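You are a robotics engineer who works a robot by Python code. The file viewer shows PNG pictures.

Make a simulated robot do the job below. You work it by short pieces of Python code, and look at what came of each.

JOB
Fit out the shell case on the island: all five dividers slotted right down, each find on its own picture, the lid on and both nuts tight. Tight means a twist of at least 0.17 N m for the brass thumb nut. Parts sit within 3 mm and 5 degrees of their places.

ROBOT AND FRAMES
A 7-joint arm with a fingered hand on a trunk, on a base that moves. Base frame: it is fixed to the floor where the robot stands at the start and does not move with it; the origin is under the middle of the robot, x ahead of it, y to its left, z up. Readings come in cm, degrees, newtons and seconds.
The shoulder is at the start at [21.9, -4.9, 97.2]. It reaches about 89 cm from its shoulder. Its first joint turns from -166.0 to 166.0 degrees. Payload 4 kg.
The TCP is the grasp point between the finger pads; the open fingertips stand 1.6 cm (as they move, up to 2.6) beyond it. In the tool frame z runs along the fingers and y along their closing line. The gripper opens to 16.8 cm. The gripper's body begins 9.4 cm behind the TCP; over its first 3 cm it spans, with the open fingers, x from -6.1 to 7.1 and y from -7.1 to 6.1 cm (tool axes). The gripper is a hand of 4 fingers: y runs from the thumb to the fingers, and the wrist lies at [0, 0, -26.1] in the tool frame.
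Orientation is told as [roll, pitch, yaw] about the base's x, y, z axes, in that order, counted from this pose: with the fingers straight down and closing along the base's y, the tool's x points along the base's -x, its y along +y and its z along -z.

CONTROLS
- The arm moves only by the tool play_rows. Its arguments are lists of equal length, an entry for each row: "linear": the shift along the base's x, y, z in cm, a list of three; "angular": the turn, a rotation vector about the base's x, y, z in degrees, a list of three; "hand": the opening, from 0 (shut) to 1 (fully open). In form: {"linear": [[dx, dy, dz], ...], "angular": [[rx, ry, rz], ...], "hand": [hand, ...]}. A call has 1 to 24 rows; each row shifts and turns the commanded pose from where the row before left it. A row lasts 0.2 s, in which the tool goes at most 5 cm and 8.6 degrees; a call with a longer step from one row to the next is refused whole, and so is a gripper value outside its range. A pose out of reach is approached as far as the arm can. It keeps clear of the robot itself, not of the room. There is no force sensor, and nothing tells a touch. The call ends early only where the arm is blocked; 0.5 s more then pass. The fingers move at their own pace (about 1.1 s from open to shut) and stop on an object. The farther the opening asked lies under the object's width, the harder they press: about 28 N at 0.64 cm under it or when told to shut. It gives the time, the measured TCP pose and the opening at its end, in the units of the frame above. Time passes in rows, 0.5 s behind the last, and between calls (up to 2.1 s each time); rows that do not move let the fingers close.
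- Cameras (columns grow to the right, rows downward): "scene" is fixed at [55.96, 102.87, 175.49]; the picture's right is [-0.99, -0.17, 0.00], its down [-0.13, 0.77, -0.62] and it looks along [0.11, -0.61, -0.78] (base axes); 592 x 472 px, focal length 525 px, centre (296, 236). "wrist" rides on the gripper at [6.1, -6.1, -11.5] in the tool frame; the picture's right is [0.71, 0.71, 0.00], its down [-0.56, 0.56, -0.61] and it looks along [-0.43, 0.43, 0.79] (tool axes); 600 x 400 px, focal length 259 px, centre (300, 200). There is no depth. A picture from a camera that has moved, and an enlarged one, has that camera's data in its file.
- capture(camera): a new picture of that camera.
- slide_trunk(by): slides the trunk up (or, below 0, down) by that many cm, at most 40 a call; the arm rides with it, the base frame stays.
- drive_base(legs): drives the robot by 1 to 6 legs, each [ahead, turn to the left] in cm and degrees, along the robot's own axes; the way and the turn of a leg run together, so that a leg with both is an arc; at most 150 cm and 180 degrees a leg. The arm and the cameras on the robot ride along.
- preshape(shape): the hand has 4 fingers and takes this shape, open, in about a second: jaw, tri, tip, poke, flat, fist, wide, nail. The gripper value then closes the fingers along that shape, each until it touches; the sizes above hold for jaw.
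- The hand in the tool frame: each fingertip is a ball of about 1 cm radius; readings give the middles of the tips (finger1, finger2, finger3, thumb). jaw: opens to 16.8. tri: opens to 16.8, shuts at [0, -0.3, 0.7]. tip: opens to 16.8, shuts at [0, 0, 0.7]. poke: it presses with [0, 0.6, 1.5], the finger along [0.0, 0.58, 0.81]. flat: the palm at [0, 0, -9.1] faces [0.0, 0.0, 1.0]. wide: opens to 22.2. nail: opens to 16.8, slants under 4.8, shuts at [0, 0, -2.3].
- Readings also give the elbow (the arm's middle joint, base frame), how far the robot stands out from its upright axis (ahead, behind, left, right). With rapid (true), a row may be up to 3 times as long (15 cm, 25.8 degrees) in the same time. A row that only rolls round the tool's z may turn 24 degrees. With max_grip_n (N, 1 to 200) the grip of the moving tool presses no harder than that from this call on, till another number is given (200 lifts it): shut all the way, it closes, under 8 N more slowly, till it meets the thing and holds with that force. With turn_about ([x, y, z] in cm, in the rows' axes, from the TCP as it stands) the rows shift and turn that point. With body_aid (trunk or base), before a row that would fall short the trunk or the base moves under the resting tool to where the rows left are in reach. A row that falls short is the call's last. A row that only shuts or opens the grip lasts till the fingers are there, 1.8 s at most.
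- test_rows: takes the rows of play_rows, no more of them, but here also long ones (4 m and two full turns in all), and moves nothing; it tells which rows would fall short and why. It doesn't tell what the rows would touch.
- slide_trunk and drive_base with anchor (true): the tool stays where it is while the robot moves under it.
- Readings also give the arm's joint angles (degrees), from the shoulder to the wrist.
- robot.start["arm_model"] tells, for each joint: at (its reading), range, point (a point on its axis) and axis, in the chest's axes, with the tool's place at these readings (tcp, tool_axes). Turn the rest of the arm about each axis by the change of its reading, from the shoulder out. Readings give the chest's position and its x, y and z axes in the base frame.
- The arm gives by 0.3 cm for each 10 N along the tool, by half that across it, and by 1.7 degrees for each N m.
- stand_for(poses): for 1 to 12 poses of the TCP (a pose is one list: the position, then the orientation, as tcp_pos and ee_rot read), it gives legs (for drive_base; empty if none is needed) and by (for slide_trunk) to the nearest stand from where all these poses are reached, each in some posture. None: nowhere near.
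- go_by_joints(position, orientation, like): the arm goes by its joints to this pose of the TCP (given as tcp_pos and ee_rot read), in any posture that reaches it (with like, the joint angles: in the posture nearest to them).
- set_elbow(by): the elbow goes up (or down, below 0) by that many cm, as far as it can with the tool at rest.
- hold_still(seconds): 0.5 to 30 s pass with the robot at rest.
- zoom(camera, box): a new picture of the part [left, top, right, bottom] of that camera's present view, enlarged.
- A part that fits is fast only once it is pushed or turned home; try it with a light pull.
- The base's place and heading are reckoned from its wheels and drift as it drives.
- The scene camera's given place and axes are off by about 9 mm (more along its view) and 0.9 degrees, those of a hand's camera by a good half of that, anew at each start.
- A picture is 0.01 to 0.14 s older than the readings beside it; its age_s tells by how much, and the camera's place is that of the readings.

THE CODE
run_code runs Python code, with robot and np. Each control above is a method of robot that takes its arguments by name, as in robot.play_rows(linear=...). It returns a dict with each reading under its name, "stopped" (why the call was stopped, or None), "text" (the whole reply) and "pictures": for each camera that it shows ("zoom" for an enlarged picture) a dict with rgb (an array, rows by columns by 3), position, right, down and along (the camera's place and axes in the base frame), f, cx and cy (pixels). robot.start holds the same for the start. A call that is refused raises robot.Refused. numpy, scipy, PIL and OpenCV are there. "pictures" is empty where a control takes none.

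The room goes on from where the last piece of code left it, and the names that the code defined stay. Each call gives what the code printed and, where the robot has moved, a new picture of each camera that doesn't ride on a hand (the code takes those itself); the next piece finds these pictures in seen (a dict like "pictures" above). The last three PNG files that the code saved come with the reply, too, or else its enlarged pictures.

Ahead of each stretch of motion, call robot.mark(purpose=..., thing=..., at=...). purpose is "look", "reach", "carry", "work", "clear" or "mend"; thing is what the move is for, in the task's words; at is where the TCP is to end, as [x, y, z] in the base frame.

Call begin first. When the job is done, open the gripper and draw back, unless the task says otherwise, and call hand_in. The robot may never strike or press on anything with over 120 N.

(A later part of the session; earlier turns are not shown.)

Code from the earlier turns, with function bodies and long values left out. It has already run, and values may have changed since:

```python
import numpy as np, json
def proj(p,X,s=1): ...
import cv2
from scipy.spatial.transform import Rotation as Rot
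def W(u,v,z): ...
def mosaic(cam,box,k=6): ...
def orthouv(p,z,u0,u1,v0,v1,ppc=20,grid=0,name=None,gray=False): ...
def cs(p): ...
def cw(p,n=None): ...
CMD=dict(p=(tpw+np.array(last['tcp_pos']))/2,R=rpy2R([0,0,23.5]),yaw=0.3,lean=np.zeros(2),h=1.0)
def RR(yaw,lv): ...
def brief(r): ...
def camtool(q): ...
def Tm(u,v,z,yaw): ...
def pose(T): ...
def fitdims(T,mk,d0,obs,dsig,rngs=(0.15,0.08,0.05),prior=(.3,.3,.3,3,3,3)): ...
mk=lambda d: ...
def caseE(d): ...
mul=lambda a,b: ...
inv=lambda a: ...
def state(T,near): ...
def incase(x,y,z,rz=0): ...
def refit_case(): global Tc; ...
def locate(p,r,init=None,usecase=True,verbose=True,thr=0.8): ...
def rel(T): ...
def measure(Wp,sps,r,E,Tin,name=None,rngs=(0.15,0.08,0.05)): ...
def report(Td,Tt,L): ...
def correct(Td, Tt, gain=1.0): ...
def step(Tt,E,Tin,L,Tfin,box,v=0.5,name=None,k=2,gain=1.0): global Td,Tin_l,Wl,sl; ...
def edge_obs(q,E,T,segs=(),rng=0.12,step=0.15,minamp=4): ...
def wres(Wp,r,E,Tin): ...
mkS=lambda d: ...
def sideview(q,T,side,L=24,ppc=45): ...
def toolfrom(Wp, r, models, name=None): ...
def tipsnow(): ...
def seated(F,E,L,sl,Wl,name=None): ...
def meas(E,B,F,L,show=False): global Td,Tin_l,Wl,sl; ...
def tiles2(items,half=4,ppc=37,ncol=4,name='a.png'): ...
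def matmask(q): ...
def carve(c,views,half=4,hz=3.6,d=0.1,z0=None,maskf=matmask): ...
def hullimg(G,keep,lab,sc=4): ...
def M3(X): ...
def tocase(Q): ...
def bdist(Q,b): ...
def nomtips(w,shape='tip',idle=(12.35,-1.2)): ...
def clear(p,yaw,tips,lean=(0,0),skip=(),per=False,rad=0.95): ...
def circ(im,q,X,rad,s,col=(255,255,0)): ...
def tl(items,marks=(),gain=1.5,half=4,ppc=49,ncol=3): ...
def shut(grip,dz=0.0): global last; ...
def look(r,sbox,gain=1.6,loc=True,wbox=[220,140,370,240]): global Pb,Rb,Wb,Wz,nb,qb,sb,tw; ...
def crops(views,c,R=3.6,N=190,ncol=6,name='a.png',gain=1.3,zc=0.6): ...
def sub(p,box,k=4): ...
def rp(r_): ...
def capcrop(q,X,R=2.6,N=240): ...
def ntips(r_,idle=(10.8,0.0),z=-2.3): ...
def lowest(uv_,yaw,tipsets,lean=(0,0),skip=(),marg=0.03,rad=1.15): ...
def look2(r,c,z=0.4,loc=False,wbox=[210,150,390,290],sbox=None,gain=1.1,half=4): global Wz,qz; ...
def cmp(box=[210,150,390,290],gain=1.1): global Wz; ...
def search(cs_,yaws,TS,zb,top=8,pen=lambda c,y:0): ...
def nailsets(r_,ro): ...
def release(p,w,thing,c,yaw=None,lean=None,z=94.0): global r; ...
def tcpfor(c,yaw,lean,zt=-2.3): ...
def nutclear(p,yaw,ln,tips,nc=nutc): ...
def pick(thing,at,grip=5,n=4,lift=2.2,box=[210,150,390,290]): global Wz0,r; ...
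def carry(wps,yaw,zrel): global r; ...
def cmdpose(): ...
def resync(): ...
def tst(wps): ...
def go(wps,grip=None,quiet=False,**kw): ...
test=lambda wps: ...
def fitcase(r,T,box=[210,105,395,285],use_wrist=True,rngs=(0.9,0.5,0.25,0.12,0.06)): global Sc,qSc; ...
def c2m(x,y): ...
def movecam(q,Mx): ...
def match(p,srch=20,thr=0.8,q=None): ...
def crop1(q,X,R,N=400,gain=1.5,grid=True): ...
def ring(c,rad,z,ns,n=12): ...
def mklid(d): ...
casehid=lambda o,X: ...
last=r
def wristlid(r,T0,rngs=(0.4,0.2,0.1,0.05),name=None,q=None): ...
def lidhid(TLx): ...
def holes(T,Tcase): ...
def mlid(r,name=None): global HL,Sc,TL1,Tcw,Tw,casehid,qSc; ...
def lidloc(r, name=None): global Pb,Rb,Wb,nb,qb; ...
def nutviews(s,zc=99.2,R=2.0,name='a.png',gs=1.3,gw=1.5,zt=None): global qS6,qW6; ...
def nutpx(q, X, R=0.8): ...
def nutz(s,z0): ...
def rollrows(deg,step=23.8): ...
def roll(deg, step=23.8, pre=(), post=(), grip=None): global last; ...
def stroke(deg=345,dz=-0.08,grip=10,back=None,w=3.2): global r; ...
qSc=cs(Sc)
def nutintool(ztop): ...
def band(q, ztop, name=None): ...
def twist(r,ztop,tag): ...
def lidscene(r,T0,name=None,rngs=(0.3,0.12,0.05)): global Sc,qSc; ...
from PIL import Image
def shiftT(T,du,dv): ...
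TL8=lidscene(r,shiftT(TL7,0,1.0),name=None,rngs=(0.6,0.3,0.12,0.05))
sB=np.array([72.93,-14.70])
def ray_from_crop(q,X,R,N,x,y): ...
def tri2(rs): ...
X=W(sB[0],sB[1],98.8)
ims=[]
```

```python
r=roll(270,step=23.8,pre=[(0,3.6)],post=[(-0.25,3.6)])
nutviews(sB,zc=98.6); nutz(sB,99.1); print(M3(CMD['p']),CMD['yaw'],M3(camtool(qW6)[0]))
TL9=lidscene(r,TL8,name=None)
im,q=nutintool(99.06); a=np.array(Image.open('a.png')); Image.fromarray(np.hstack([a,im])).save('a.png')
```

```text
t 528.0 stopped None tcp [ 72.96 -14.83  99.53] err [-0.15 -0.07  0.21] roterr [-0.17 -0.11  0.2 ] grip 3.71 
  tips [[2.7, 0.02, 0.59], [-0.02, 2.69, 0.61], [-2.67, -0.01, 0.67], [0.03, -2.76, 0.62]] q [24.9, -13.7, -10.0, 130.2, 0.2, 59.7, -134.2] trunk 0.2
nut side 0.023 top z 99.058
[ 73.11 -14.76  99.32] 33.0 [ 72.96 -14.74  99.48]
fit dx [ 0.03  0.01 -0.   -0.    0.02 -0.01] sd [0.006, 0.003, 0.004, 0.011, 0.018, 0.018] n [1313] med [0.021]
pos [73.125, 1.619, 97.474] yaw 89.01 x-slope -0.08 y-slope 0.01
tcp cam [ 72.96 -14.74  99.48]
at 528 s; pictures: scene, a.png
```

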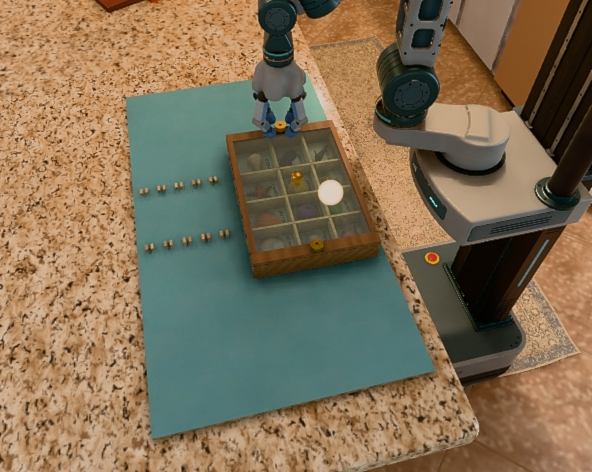

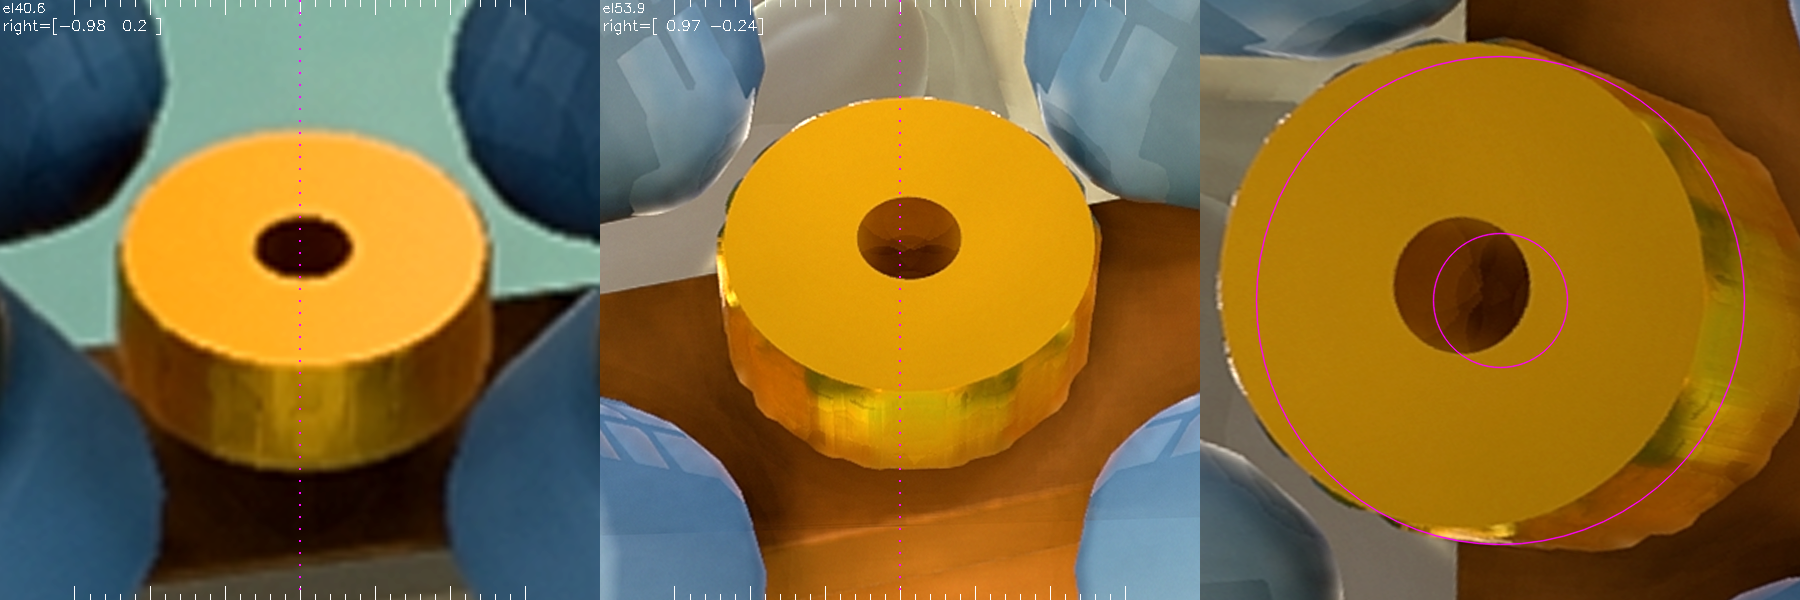

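```python
sA=np.array([73.125+16.33*np.cos(np.radians(89.01)),1.619+16.33*np.sin(np.radians(89.01))])
X=W(sA[0],sA[1],98.8); p=proj(cs(robot.capture(camera='scene')['pictures']['scene']),X)
qS6=cs(mosaic('scene',[int(p[0])-40,int(p[1])-35,int(p[0])+40,int(p[1])+35],6)); print('nut A',sA); nutz(sA,98.8)
def regrip(d,grip,n=3):
    global last
    L=[W(*d).tolist()]+[[0,0,0]]*(n-1)
    r=robot.play_rows(linear=L,angular=[[0,0,0]]*n,hand=[0.]*n,max_grip_n=grip); CMD['p']=CMD['p']+W(*d); CMD['h']=0.; last=r; brief(r); return r
r=regrip((0.03,0.11,-0.03),10)
r=roll(-270,step=15.1)
nutviews(sB,zc=98.6); nutz(sB,99.0); print(M3(CMD['p']),CMD['yaw'],M3(camtool(qW6)[0]))
```

```text
nut A [73.41 17.95]
nut side -0.016 top z 98.680
t 529.1 stopped None tcp [ 73.07 -14.54  99.47] err [-0.07  0.11  0.18] roterr [-0.03 -0.14  0.2 ] grip 2.06 
  tips [[2.05, 0.08, 0.65], [0.04, 1.99, 0.61], [-1.93, 0.06, 0.67], [0.06, -1.83, 0.63]] q [24.8, -13.6, -9.8, 130.0, 0.0, 59.7, -134.0] trunk 0.2
t 533.3 stopped None tcp [ 72.99 -14.57  99.44] err [-0.15  0.08  0.15] roterr [-0.25  0.2  -0.  ] grip 2.29 
  tips [[1.94, -0.04, 0.57], [0.08, 1.92, 0.54], [-1.86, -0.02, 0.6], [0.06, -1.83, 0.63]] q [-14.1, 47.3, -2.6, 122.7, 0.5, 59.9, 113.7] trunk 0.2
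nut side 0.024 top z 98.983
[ 73.14 -14.65  99.29] -237.0 [ 72.9  -14.62  99.45]
at 533 s; pictures: scene, a.png
```

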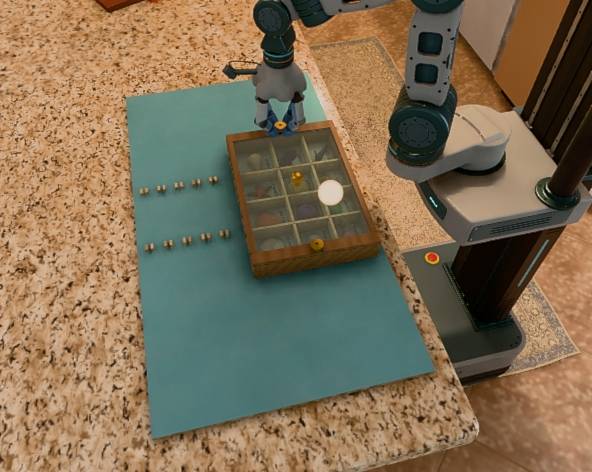

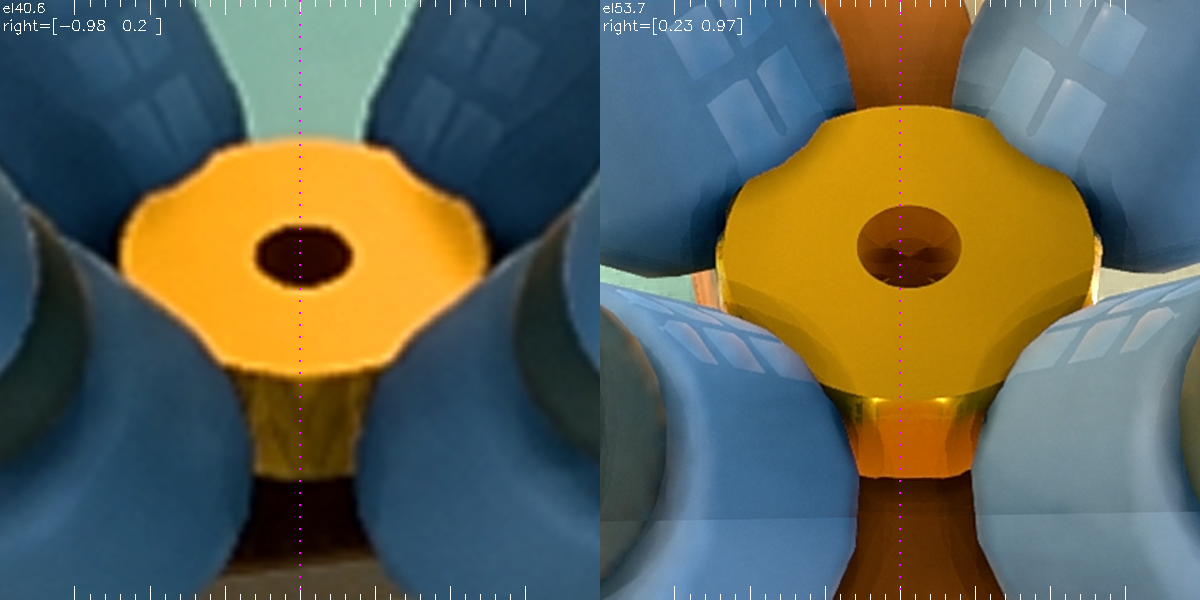

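```python
zprev=98.983
for k,dz in enumerate((-0.03,-0.03)):
    r=roll(270,step=23.8,pre=[(0,3.6)])
    r=regrip((0,0,dz),10)
    r=roll(-270,step=15.1)
    nutviews(sB,zc=98.6); z=nutz(sB,98.9); print(M3(CMD['p']),CMD['yaw'],M3(camtool(qW6)[0]))
    if z is None or abs(zprev-z-0.075)>0.025: break
    zprev=z
```

```text
t 537.1 stopped None tcp [ 72.97 -14.65  99.69] err [-0.17 -0.    0.4 ] roterr [-0.22  0.34  0.1 ] grip 3.71 
  tips [[2.7, -0.06, 0.63], [0.03, 2.77, 0.57], [-2.65, -0.02, 0.58], [0.02, -2.77, 0.75]] q [23.9, -12.3, -9.8, 129.9, 0.4, 60.1, -134.8] trunk 0.2
t 538.5 stopped None tcp [ 73.03 -14.63  99.68] err [-0.11  0.02  0.42] roterr [-0.16  0.25 -0.1 ] grip 2.03 
  tips [[1.97, 0.0, 0.59], [0.02, 1.97, 0.57], [-2.02, 0.01, 0.72], [0.06, -1.87, 0.74]] q [23.9, -12.2, -9.8, 129.9, 0.4, 60.0, -134.5] trunk 0.2
t 542.8 stopped None tcp [ 73.12 -14.78  99.52] err [-0.02 -0.13  0.26] roterr [ 0.03 -0.22  0.  ] grip 1.95 
  tips [[1.97, 0.0, 0.59], [0.02, 1.97, 0.57], [-1.93, 0.01, 0.67], [0.06, -1.87, 0.74]] q [-13.7, 47.4, -3.0, 123.0, -0.4, 59.7, 114.1] trunk 0.2
nut side 0.022 top z 98.911
[ 73.14 -14.65  99.26] -237.0 [ 73.03 -14.61  99.58]
t 546.7 stopped None tcp [ 73.47 -14.78  99.66] err [ 0.33 -0.13  0.4 ] roterr [ 0.11 -0.17  0.3 ] grip 3.61 
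  tips [[2.76, 0.05, 0.73], [0.0, 2.7, 0.62], [-2.77, 0.02, 0.74], [-0.1, -2.8, 0.72]] q [24.6, -13.1, -9.5, 129.5, -0.2, 59.9, -134.2] trunk 0.2
t 548.4 stopped None tcp [ 73.26 -14.8   99.52] err [ 0.12 -0.15  0.29] roterr [ 0.19 -0.11  0.3 ] grip 1.77 
  tips [[0.83, -0.06, 0.49], [0.01, 1.41, 0.51], [-3.14, -0.01, 0.75], [0.03, -1.78, 0.77]] q [24.8, -13.1, -9.8, 129.9, -0.4, 59.7, -134.2] trunk 0.2
t 552.7 stopped None tcp [ 72.74 -14.68  99.32] err [-0.4  -0.03  0.09] roterr [ 0.06  0.28 -0.1 ] grip 1.49 
  tips [[0.47, -0.08, 0.37], [0.07, 0.87, 0.5], [-2.02, 0.02, 0.39], [-0.04, -1.25, 0.52]] q [-14.2, 48.0, -2.8, 123.1, 0.5, 60.0, 113.2] trunk 0.2
hole not seen
[ 73.14 -14.65  99.23] -237.0 [ 72.57 -14.8   99.21]
at 553 s; pictures: scene, a.png
```

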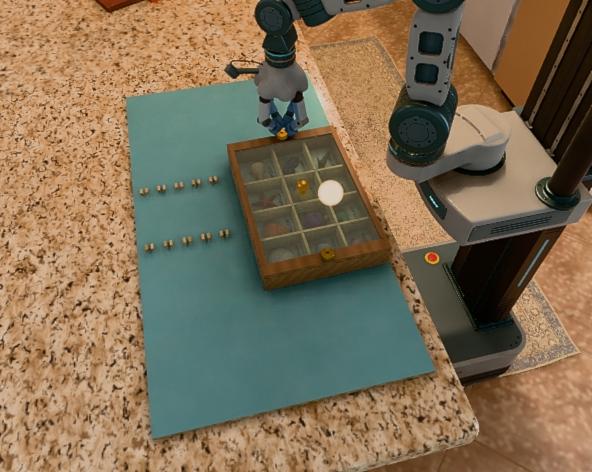

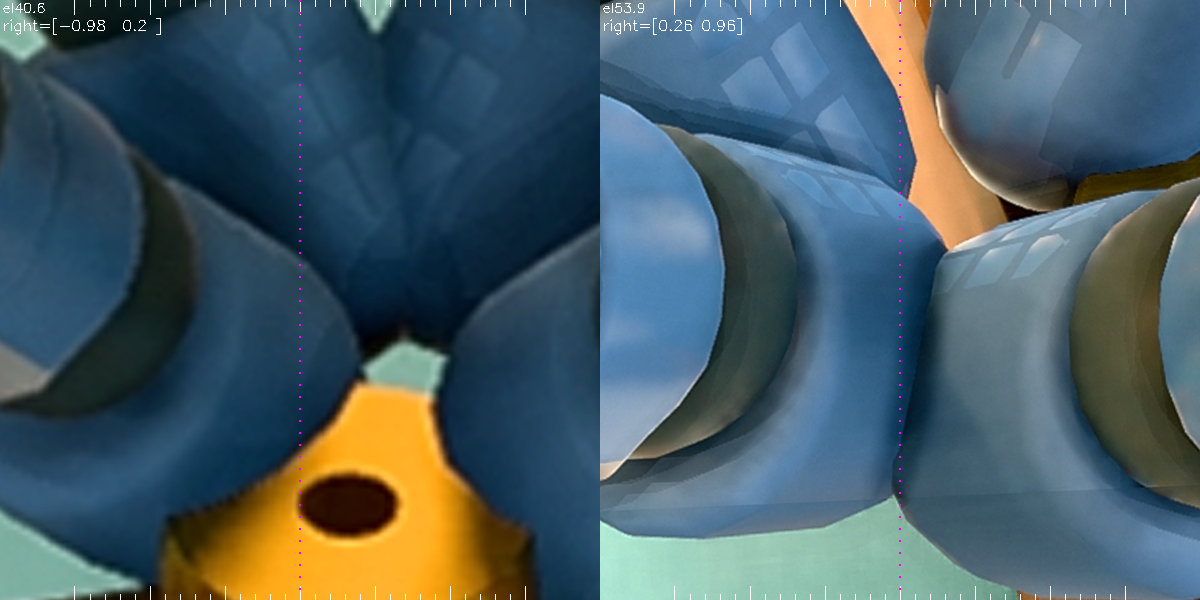

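```python
def rotT(T,deg):
    R_=Rot.from_euler('z',deg,degrees=True).as_matrix(); return (R_@T[0],T[1])
TL10=lidscene(r,rotT(shiftT(TL9,-1.2,2.1),-2),name='f',rngs=(1.2,0.6,0.3,0.12,0.05))
print(last['text'])
```

```text
fit dx [-0.37 -0.25  0.   -2.99  0.36 -1.58] sd [0.008, 0.008, 0.003, 0.059, 0.026, 0.04] n [586] med [0.021]
pos [72.197, 4.078, 97.474] yaw 88.59 x-slope 0.23 y-slope 3.00
time_s: 552.7
tcp_pos: [72.64, 15.16, 99.32]
ee_rot: [0.2, -0.2, 146.1]
grip_width: 1.49
shape: jaw
fingertips: [[0.47, -0.08, 0.37], [0.07, 0.87, 0.5], [-2.02, 0.02, 0.39], [-0.04, -1.25, 0.52]]
joint angles: [-14.2, 48.0, -2.8, 123.1, 0.5, 60.0, 113.2]
elbow: [46.78, 19.63, 136.61]
joints allow a turn about the tool's z of: [60.0, -310.0]
trunk travel left (down, up): [-58.8, 0.2]
robot x, y, heading: [25.92, 8.05, 23.8]
stands out: [57.2, 25.5, 26.7, 26.7]
chest position: [25.76, 7.66, 110.36]
chest axes: [[0.9163, 0.4005, 0.0007], [-0.4005, 0.9163, 0.0002], [-0.0006, -0.0005, 1.0]]
at 553 s; pictures: f0.png
```

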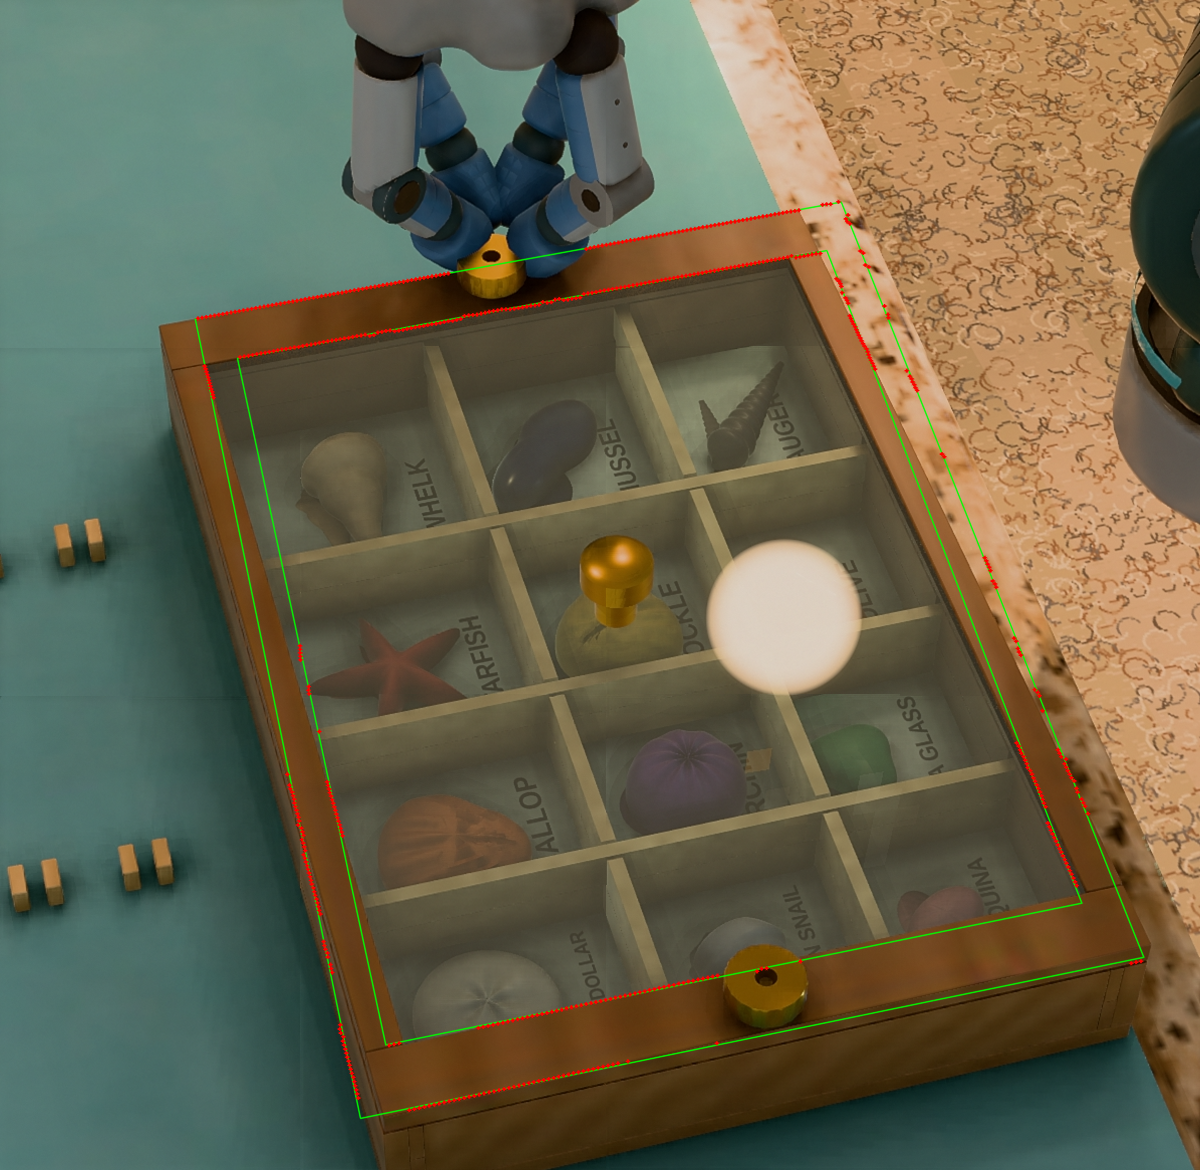

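```python
def px2(q,x,y,z):
    d=np.array(q['along'])+(x-q['cx'])/q['f']*np.array(q['right'])+(y-q['cy'])/q['f']*np.array(q['down']); o=np.array(q['position']); return M3(o+d*(z-o[2])/d[2])
C4=np.array([px2(qSc,x,y,97.47) for x,y in [(160,325),(800,211),(1150,943),(368,1115)]]); print(C4,C4.mean(0))
ax=(C4[3]+C4[2]-C4[0]-C4[1]); yw=np.degrees(np.arctan2(ax[1],ax[0])); print(yw)
c=C4.mean(0)
TL10=lidscene(r,rotT(shiftT(TL9,c[0]-73.125,c[1]-1.619),yw-89.01),name='f',rngs=(0.3,0.12,0.05))
print('from first place',np.hypot(*(M3(TL10[1])[:2]-[72.98,0.09])))
```

```text
[[ 85.03 -13.01  97.47]
 [ 61.16 -13.7   97.47]
 [ 60.09  20.96  97.47]
 [ 84.38  21.59  97.47]] [72.67  3.96 97.47]
91.41873629395681
fit dx [-0.05  0.1   0.    0.   -0.02 -0.38] sd [0.005, 0.003, 0.003, 0.01, 0.017, 0.017] n [1408] med [0.013]
pos [72.568, 4.007, 97.473] yaw 91.80 x-slope -0.10 y-slope 0.01
from first place 3.938422011438541
at 553 s; pictures: f0.png
```

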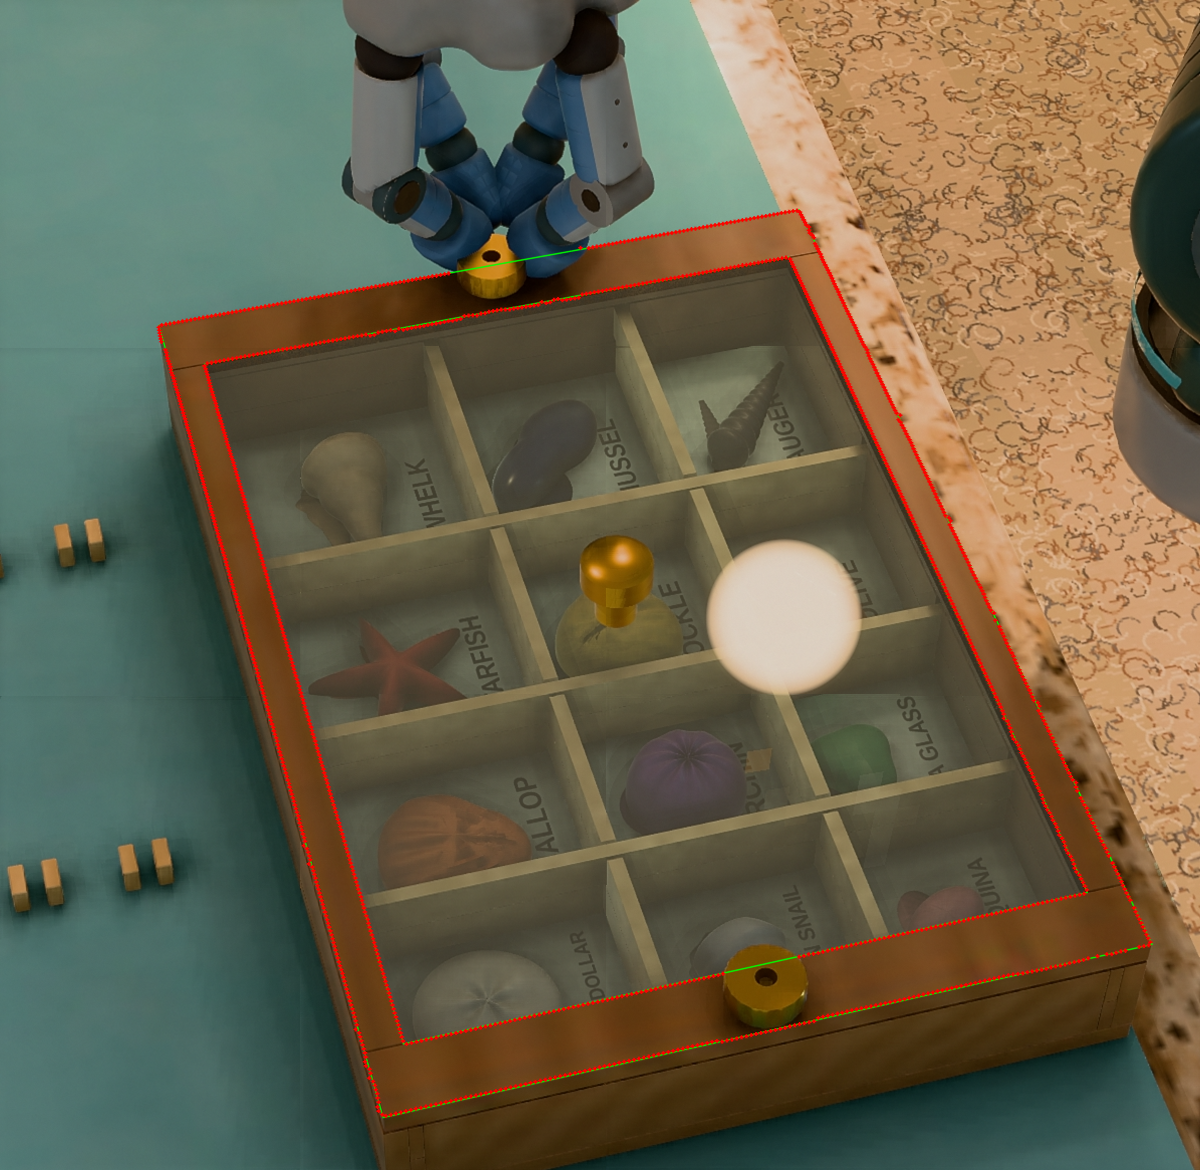

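```python
def studB(T):
    c=M3(T[1])[:2]; y=M3(T[0][:,0])[:2]; y=y/np.linalg.norm(y); y=y*np.sign(y[1]); return c-16.32*y+0.087*np.array([y[1],-y[0]])
print(studB(TL9)); sB=studB(TL10); print(sB)
nutviews(sB,zc=98.6); nutz(sB,98.9)
P_,R_=camtool(qW6); print(M3(P_),np.round(M3(P_+np.array(last['fingertips'])@R_.T),2))
```

```text
[ 72.93 -14.7 ]
[ 73.17 -12.3 ]
nut side 0.065 top z 98.884
[ 72.57 -14.8   99.21] [[ 72.89 -15.15  98.84]
 [ 71.87 -15.33  98.72]
 [ 71.45 -13.12  98.83]
 [ 73.59 -14.09  98.69]]
at 553 s; pictures: a.png
```

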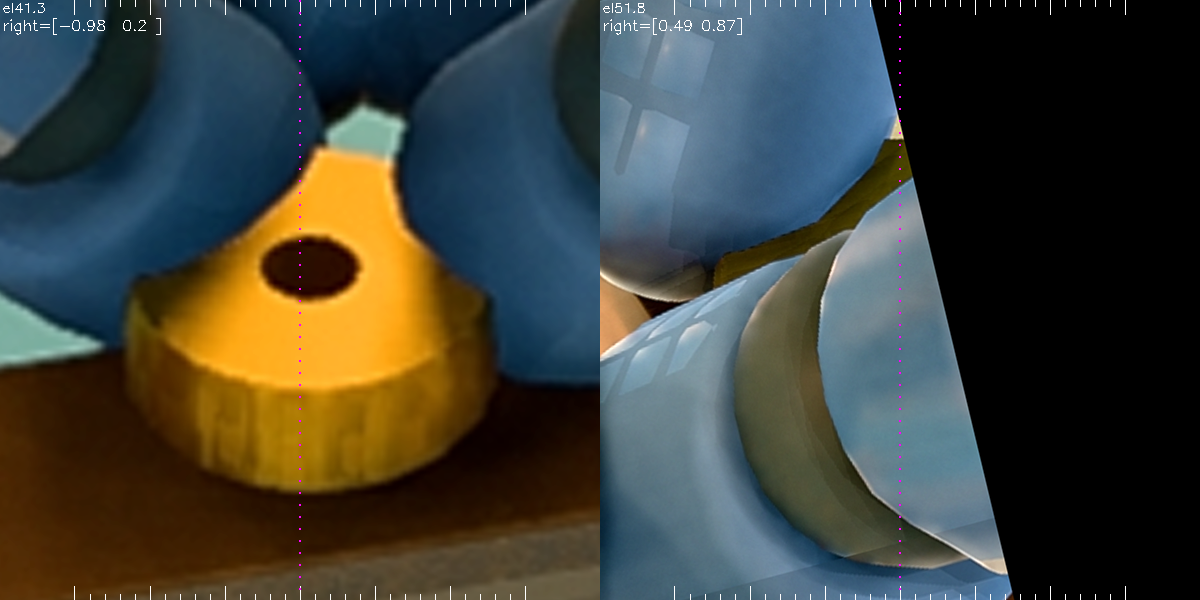

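```python
robot.mark(purpose='mend',thing='second brass thumb nut (slipped out of the fingers)',at=W(sB[0]+0.12,sB[1]+0.03,101.4).tolist())
def windback(deg,target=None,up=2.1,w=4.2,step=20.,openfirst=True):
    global last
    L=[];An=[];H=[]; h=w/16.8; p=M3(CMD['p']); tot=np.zeros(3)
    def row(d,a,h_): L.append(W(*d).tolist()); An.append([0,0,float(a)]); H.append(float(h_))
    if openfirst:
        row((0,0,0),0,h); row((0,0,up/2),0,h); row((0,0,up/2),4,h); done=4
    else:
        row((0,-0.1,up/2),0,CMD['h']); row((0,0.1,up/2),0,h); done=0
    tot[2]=up
    if target is not None:
        d=np.array([target[0]-p[0],target[1]-p[1],0.]); n=int(np.ceil(np.linalg.norm(d)/1.3))
        for i in range(n): row(d/n,8,h); done+=8
        tot+=d
    for a in rollrows(deg-done,step): row((0,0,0),a,h)
    t=robot.test_rows(linear=L,angular=An,hand=H)['text'].split('\n')[0]
    if 'every row is in reach' not in t: raise RuntimeError('not moved: '+t)
    r=robot.play_rows(linear=L,angular=An,hand=H)
    CMD['yaw']+=deg; CMD['R']=RR(CMD['yaw'],CMD['lean']); CMD['p']=CMD['p']+W(*tot); CMD['h']=h; last=r; brief(r); return r
r=windback(270,target=(sB[0]+0.1,sB[1]+0.05),up=2.2,openfirst=False)
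TL11=lidscene(r,TL10,name=None); sB=studB(TL11); print(sB)
nutviews(sB,zc=98.6); nutz(sB,98.9)
im,q=nutintool(98.93); a=np.array(Image.open('a.png')); Image.fromarray(np.hstack([a,im])).save('a.png'); print(M3(CMD['p']))
```

```text
t 556.8 stopped None tcp [ 73.29 -12.42 101.62] err [ 0.03 -0.17  0.19] roterr [-0.03 -0.14  0.3 ] grip 4.16 
  tips [[3.03, 0.03, 0.69], [0.0, 2.98, 0.68], [-3.05, -0.01, 0.62], [0.03, -2.99, 0.66]] q [21.7, -14.0, -12.7, 128.2, 0.2, 64.4, -130.8] trunk 0.2
fit dx [-0.   -0.02  0.   -0.   -0.   -0.05] sd [0.005, 0.003, 0.003, 0.01, 0.01, 0.016] n [1389] med [0.011]
pos [72.584, 4.01, 97.473] yaw 91.84 x-slope -0.10 y-slope 0.01
[ 73.2 -12.3]
nut side 0.067 top z 98.880
tcp cam [ 73.13 -12.3  101.62]
[ 73.27 -12.25 101.43]
at 557 s; pictures: scene, a.png
```

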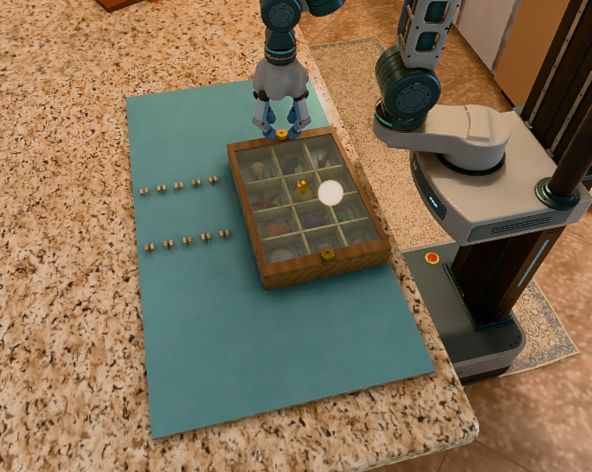

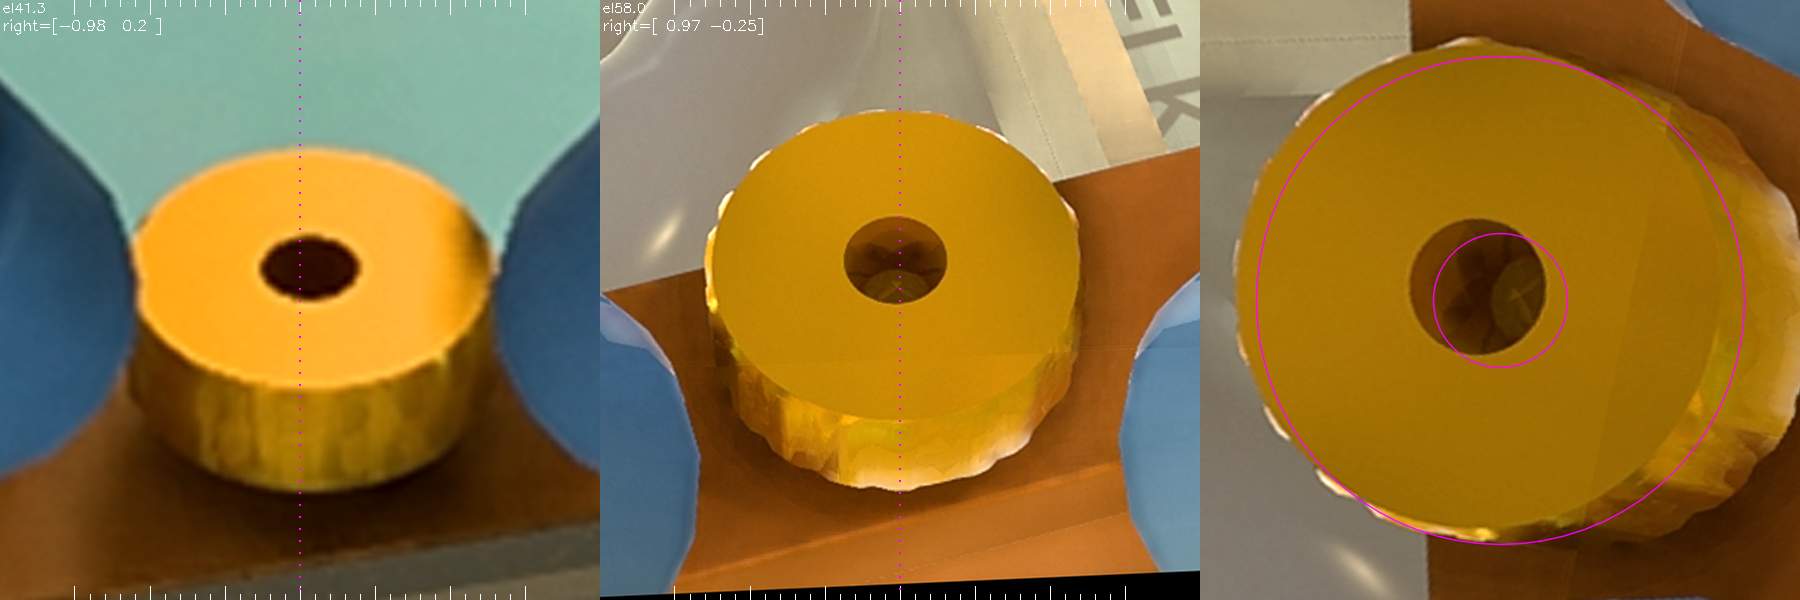

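```python
def nutoff(ztop):
    q=cw(mosaic('wrist',[245,145,345,235],6)); P_,R_=camtool(q); c=M3(P_)
    im=orthouv(q,ztop,c[0]-1.5,c[0]+1.5,c[1]-1.5,c[1]+1.5,ppc=100); g=cv2.GaussianBlur(im[...,1].astype(np.float32),(0,0),1.2)
    yy,xx=np.mgrid[:300,:300]; best=None
    gx=cv2.Sobel(g,cv2.CV_32F,1,0); gy=cv2.Sobel(g,cv2.CV_32F,0,1); a=np.linspace(0,2*np.pi,60,endpoint=False)
    for cy in range(90,211):
        xs=np.arange(90,211)[:,None]+33.5*np.cos(a); ys=cy+33.5*np.sin(a)+0*xs
        xi=np.round(xs).astype(int); yi=np.round(ys).astype(int)
        s=np.minimum(gx[yi,xi]*np.cos(a)+gy[yi,xi]*np.sin(a),25).mean(1); k=s.argmax()
        if best is None or s[k]>best[0]: best=(s[k],90+k,cy)
    off=np.array([(149.5-best[2])/100,(149.5-best[1])/100]); cv2.circle(im,(best[1],best[2]),33,(255,0,255),1); cv2.drawMarker(im,(150,150),(0,255,0),cv2.MARKER_CROSS,9,1)
    print('tcp cam',c,'nut off',off,'score %.1f'%best[0]); return off,im,c
robot.mark(purpose='reach',thing='second brass thumb nut',at=W(73.3,-12.17,99.25).tolist())
r=go([dict(d=(0.03,0.08,-1.2),w=3.6,v=0.8),dict(d=(0,0,-0.98),v=0.5)])
off,im,c=nutoff(98.93); Image.fromarray(im).save('a.png')
```

```text
t 558.3 stopped None tcp [ 73.35 -12.21  99.42] err [ 0.05 -0.04  0.17] roterr [-0.14  0.03  0.1 ] grip 3.65 
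  tips [[2.67, -0.02, 0.57], [-0.01, 2.81, 0.68], [-2.63, 0.01, 0.63], [0.0, -2.84, 0.73]] q [21.6, -14.0, -10.5, 130.7, 0.2, 59.9, -130.4] trunk 0.2
tcp cam [ 73.31 -12.18  99.41] nut off [-0.03 -0.07] score 25.0
at 558 s; pictures: scene, a.png
```

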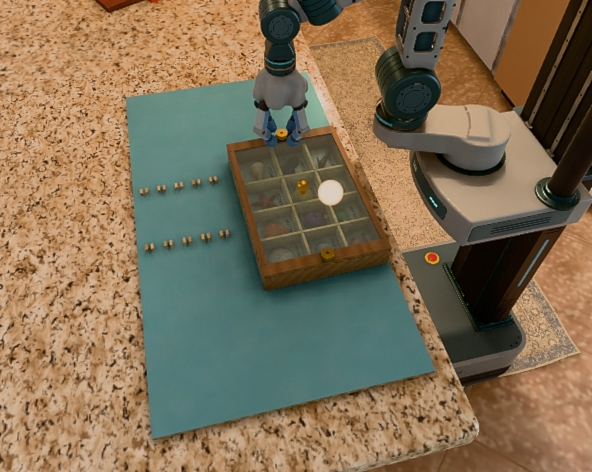

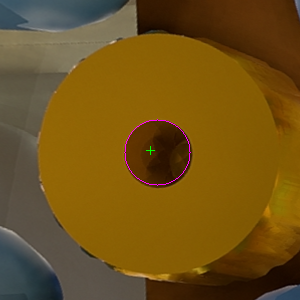

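```python
def centred(r,tol=0.25):
    t=np.array(r['fingertips']); e=np.array([(t[0,0]+t[2,0])/2,(t[1,1]+t[3,1])/2]); rad=np.array([t[0,0],t[1,1],-t[2,0],-t[3,1]])
    ok=np.abs(e).max()<tol and rad.min()>1.65; print('grip off',e,'ok',ok); return ok
robot.mark(purpose='work',thing='second brass thumb nut',at=W(73.3,-12.2,99.25).tolist())
r=regrip((-0.02,-0.03,0),10)
if centred(r):
    r=roll(-270,step=13.6); centred(r)
    nutviews(sB,zc=98.6); nutz(sB,98.8); off,im,c=nutoff(98.86)
```

```text
t 559.7 stopped None tcp [ 73.12 -12.26  99.48] err [-0.15 -0.06  0.23] roterr [-0.17 -0.11 -0.  ] grip 1.83 
  tips [[1.83, -0.03, 0.7], [-0.06, 1.86, 0.77], [-1.86, 0.0, 0.75], [-0.05, -1.89, 0.74]] q [21.7, -14.1, -10.9, 130.9, 0.2, 60.0, -130.4] trunk 0.2
grip off [-0.02 -0.01] ok True
t 564.4 stopped None tcp [ 73.25 -12.31  99.5 ] err [-0.02 -0.11  0.25] roterr [-0.25 -0.16 -0.3 ] grip 1.89 
  tips [[1.78, -0.02, 0.5], [0.06, 1.83, 0.71], [-1.95, 0.03, 0.71], [-0.05, -1.89, 0.74]] q [-16.6, 46.7, -4.3, 124.3, 0.3, 59.6, 117.2] trunk 0.2
grip off [-0.08 -0.03] ok True
nut side 0.090 top z 98.807
tcp cam [ 73.23 -12.35  99.49] nut off [-0.03  0.12] score 25.0
at 564 s; pictures: scene, a.png
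```

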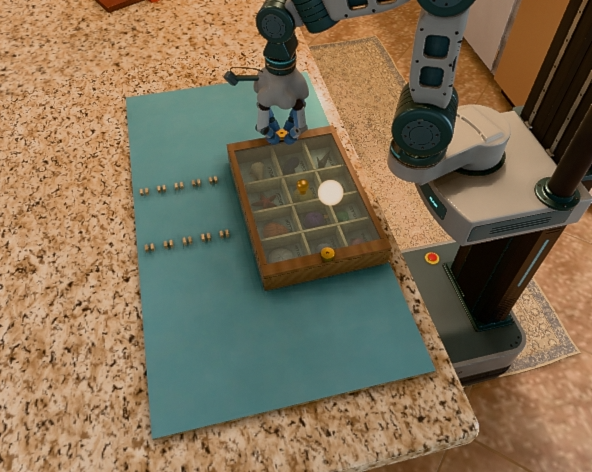

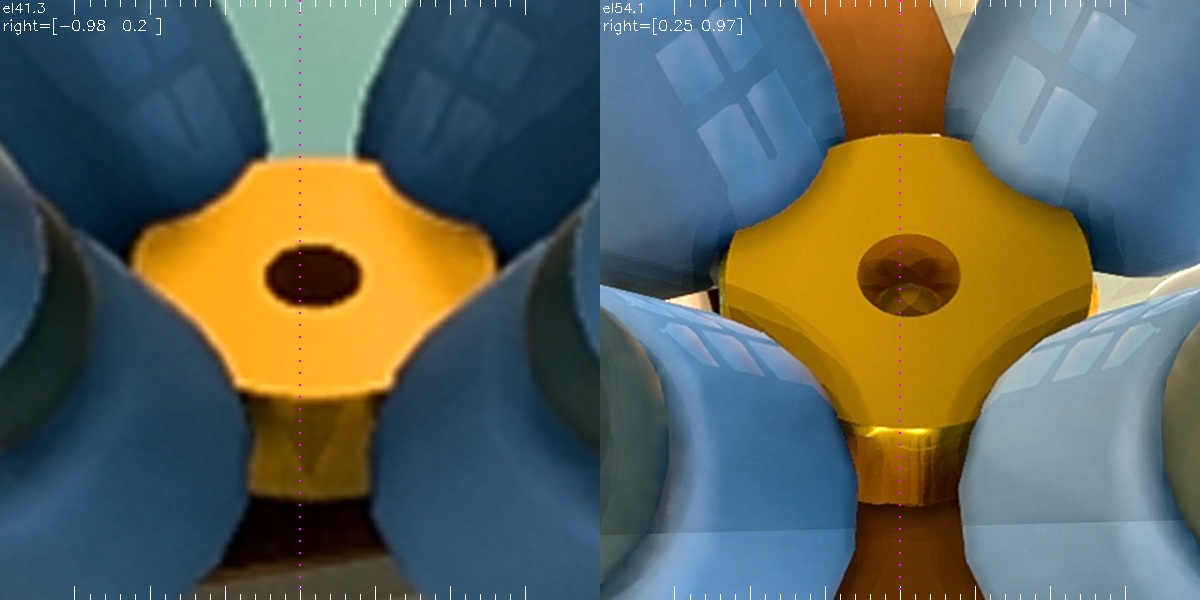

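```python
r=windback(270,up=2.0,w=4.0)
TL12=lidscene(r,TL11,name=None); sB=studB(TL12); print(sB)
off,im,c=nutoff(98.84)
if np.abs(off).max()<0.35:
    r=go([dict(d=(off[0]*0.4,off[1]*0.4,-1.2),w=3.6,v=0.8),dict(d=(0,0,-0.9),v=0.5)])
    off,im,c=nutoff(98.84)
nutviews(sB,zc=98.6); nutz(sB,98.8); print(M3(CMD['p']))
```

```text
t 569.6 stopped None tcp [ 73.21 -12.32 101.51] err [-0.07 -0.11  0.26] roterr [0.   0.36 0.2 ] grip 3.92 
  tips [[3.03, -0.02, 0.68], [0.01, 2.95, 0.64], [-2.99, 0.01, 0.7], [0.02, -2.83, 0.74]] q [22.2, -14.9, -12.2, 128.0, 0.3, 64.4, -130.5] trunk 0.2
fit dx [ 0.01  0.    0.    0.   -0.    0.05] sd [0.005, 0.003, 0.003, 0.01, 0.009, 0.016] n [1390] med [0.013]
pos [72.581, 4.002, 97.472] yaw 91.80 x-slope -0.10 y-slope 0.01
[ 73.18 -12.31]
tcp cam [ 73.16 -12.26 101.48] nut off [0.07 0.1 ] score 25.0
t 570.9 stopped None tcp [ 73.17 -12.2   99.43] err [-0.14 -0.04  0.28] roterr [ 0.    0.36 -0.  ] grip 3.61 
  tips [[2.7, -0.04, 0.73], [-0.02, 2.78, 0.71], [-2.67, 0.03, 0.63], [-0.05, -2.83, 0.66]] q [22.2, -14.9, -10.5, 130.7, 0.2, 60.1, -130.0] trunk 0.2
tcp cam [ 73.12 -12.29  99.45] nut off [0.1  0.03] score 25.0
nut side 0.069 top z 98.804
[ 73.31 -12.16  99.15]
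at 571 s; pictures: scene, a.png
```

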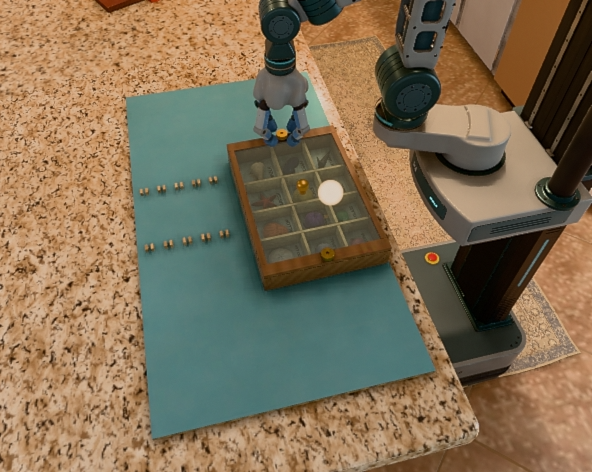

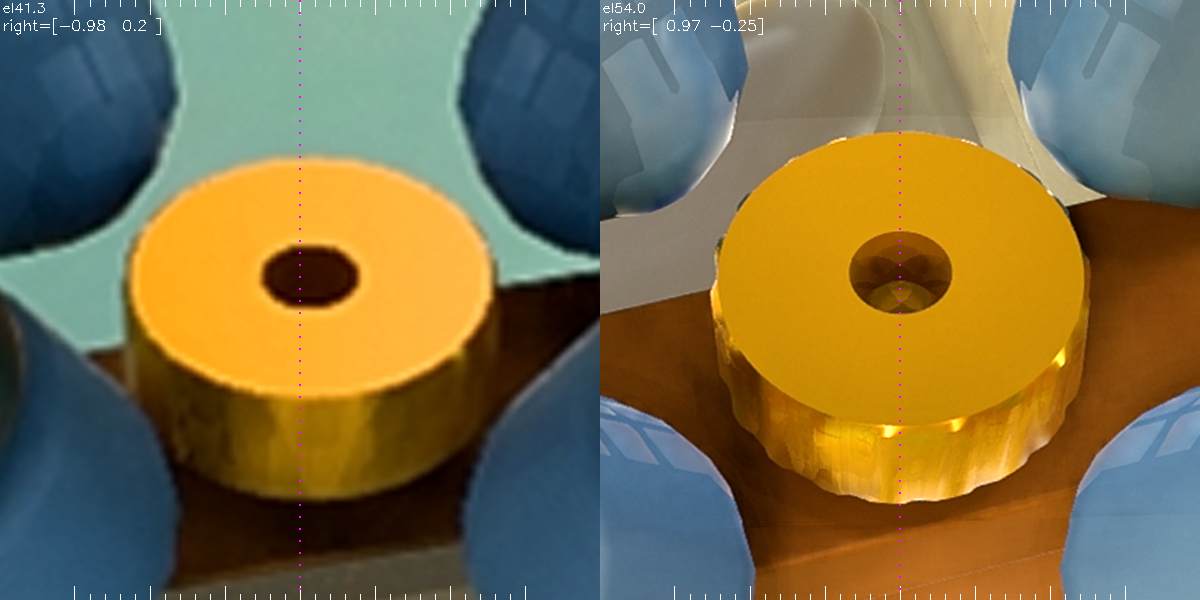

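```python
BANDS=[]
r=regrip((0.06,0.02,0),12)
if centred(r):
    twist(r,98.8,'start')
    for k in range(3):
        r=roll(-45,step=11.3); ok=centred(r); lag=twist(r,98.8,'step %d'%k)
        if not ok or lag>0.5: break
im0=np.array(Image.open('a.png')); Image.fromarray(im0).save('b.png')
nutviews(sB,zc=98.6); nutz(sB,98.8)
```

```text
t 572.3 stopped None tcp [ 73.3  -12.28  99.39] err [-0.07 -0.13  0.24] roterr [-0.08  0.31 -0.1 ] grip 2.09 
  tips [[1.8, -0.01, 0.61], [-0.1, 1.86, 0.76], [-1.97, 0.08, 0.58], [-0.01, -1.93, 0.64]] q [22.2, -14.9, -10.2, 130.5, 0.3, 60.1, -130.1] trunk 0.2
grip off [-0.08 -0.03] ok True
start lag -0.10 cam -0.09
t 573.7 stopped None tcp [ 73.3  -12.25  99.4 ] err [-0.06 -0.1   0.25] roterr [0.14 0.17 0.1 ] grip 2.08 
  tips [[1.8, -0.01, 0.61], [-0.1, 1.86, 0.76], [-1.97, 0.08, 0.58], [-0.01, -1.93, 0.64]] q [15.7, -3.9, -11.2, 131.4, -0.2, 59.9, -89.2] trunk 0.2
grip off [-0.08 -0.03] ok True
step 0 lag 0.10 cam -0.01
t 575.0 stopped None tcp [ 73.28 -12.14  99.55] err [-0.08  0.    0.4 ] roterr [0.36 0.01 5.8 ] grip 2.12 
  tips [[1.8, -0.01, 0.61], [0.06, 2.39, 0.85], [-2.0, -0.09, 0.57], [-0.03, -2.84, 1.0]] q [8.5, 8.0, -11.1, 131.1, -0.6, 60.2, -54.5] trunk 0.2
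grip off [-0.1  -0.22] ok True
step 1 lag 5.80 cam 5.78
nut side 0.080 top z 98.760
at 575 s; pictures: scene, b.png, a.png
```

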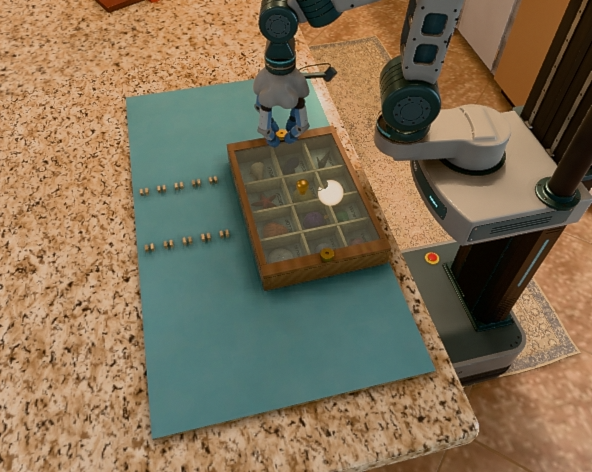

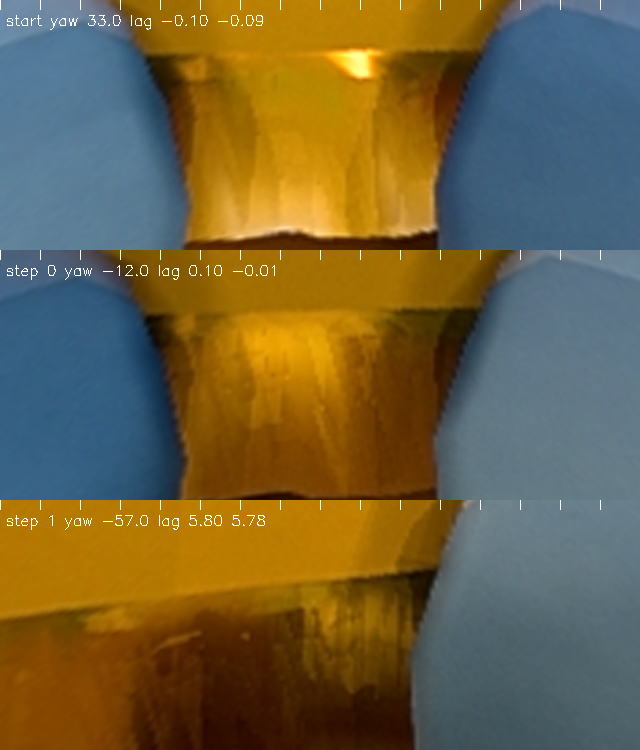

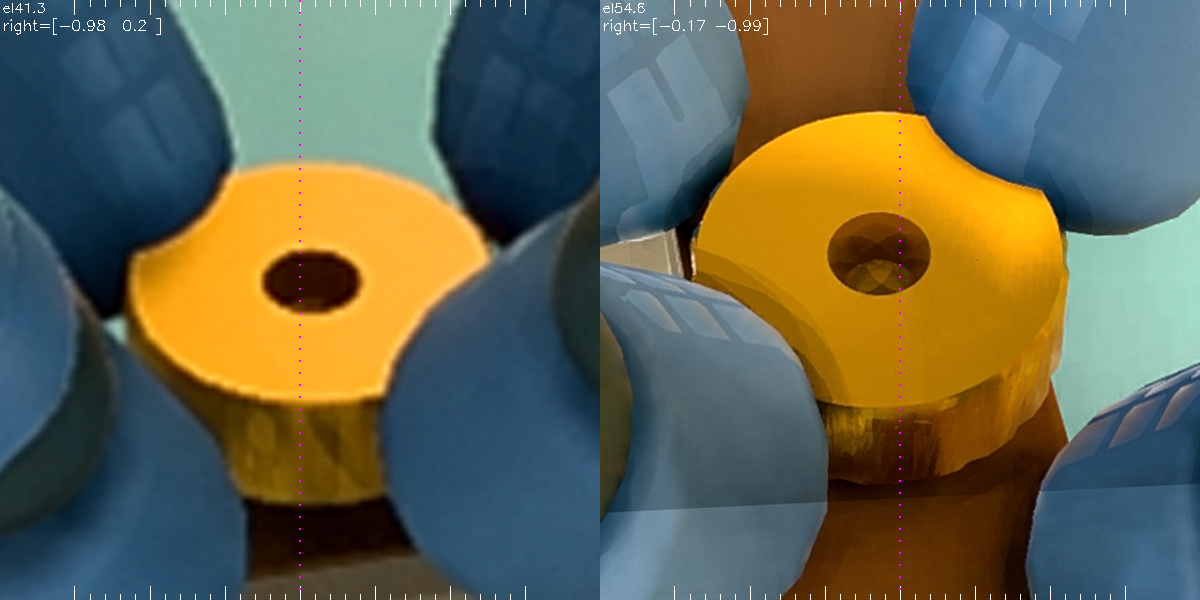

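```python
robot.mark(purpose='mend',thing='second brass thumb nut (two tips caught on the lid frame)',at=W(73.36,-12.15,99.75).tolist())
r=robot.play_rows(linear=[[0,0,0.15],[0,0,0.25],[0,0,0.2],[0,0,0]],angular=[[0,0,5.8],[0,0,0],[0,0,0],[0,0,0]],hand=[0,3.6/16.8,3.6/16.8,3.6/16.8])
CMD['yaw']+=5.8; CMD['R']=RR(CMD['yaw'],CMD['lean']); CMD['p']=CMD['p']+[0,0,0.6]; CMD['h']=3.6/16.8; last=r; brief(r)
TL13=lidscene(r,TL12,name=None); sB=studB(TL13); print(sB)
off,im,c=nutoff(98.8)
nutviews(sB,zc=98.6); nutz(sB,98.8); print(M3(CMD['p']))
```

```text
t 576.1 stopped None tcp [ 73.48 -12.25  99.98] err [ 0.11 -0.1   0.23] roterr [-0.2   0.09  0.2 ] grip 3.7 
  tips [[2.74, 0.0, 0.68], [0.03, 2.81, 0.61], [-2.86, -0.02, 0.71], [0.01, -2.71, 0.71]] q [8.5, 7.6, -11.4, 130.3, 0.2, 61.1, -54.8] trunk 0.2
fit dx [-0.01 -0.02  0.    0.    0.    0.1 ] sd [0.005, 0.003, 0.003, 0.01, 0.009, 0.016] n [1325] med [0.013]
pos [72.596, 4.013, 97.472] yaw 91.70 x-slope -0.10 y-slope 0.01
[ 73.17 -12.3 ]
tcp cam [ 73.35 -12.22  99.93] nut off [-0.14 -0.07] score 25.0
nut side 0.068 top z 98.779
[ 73.37 -12.14  99.75]
at 576 s; pictures: scene, a.png
```

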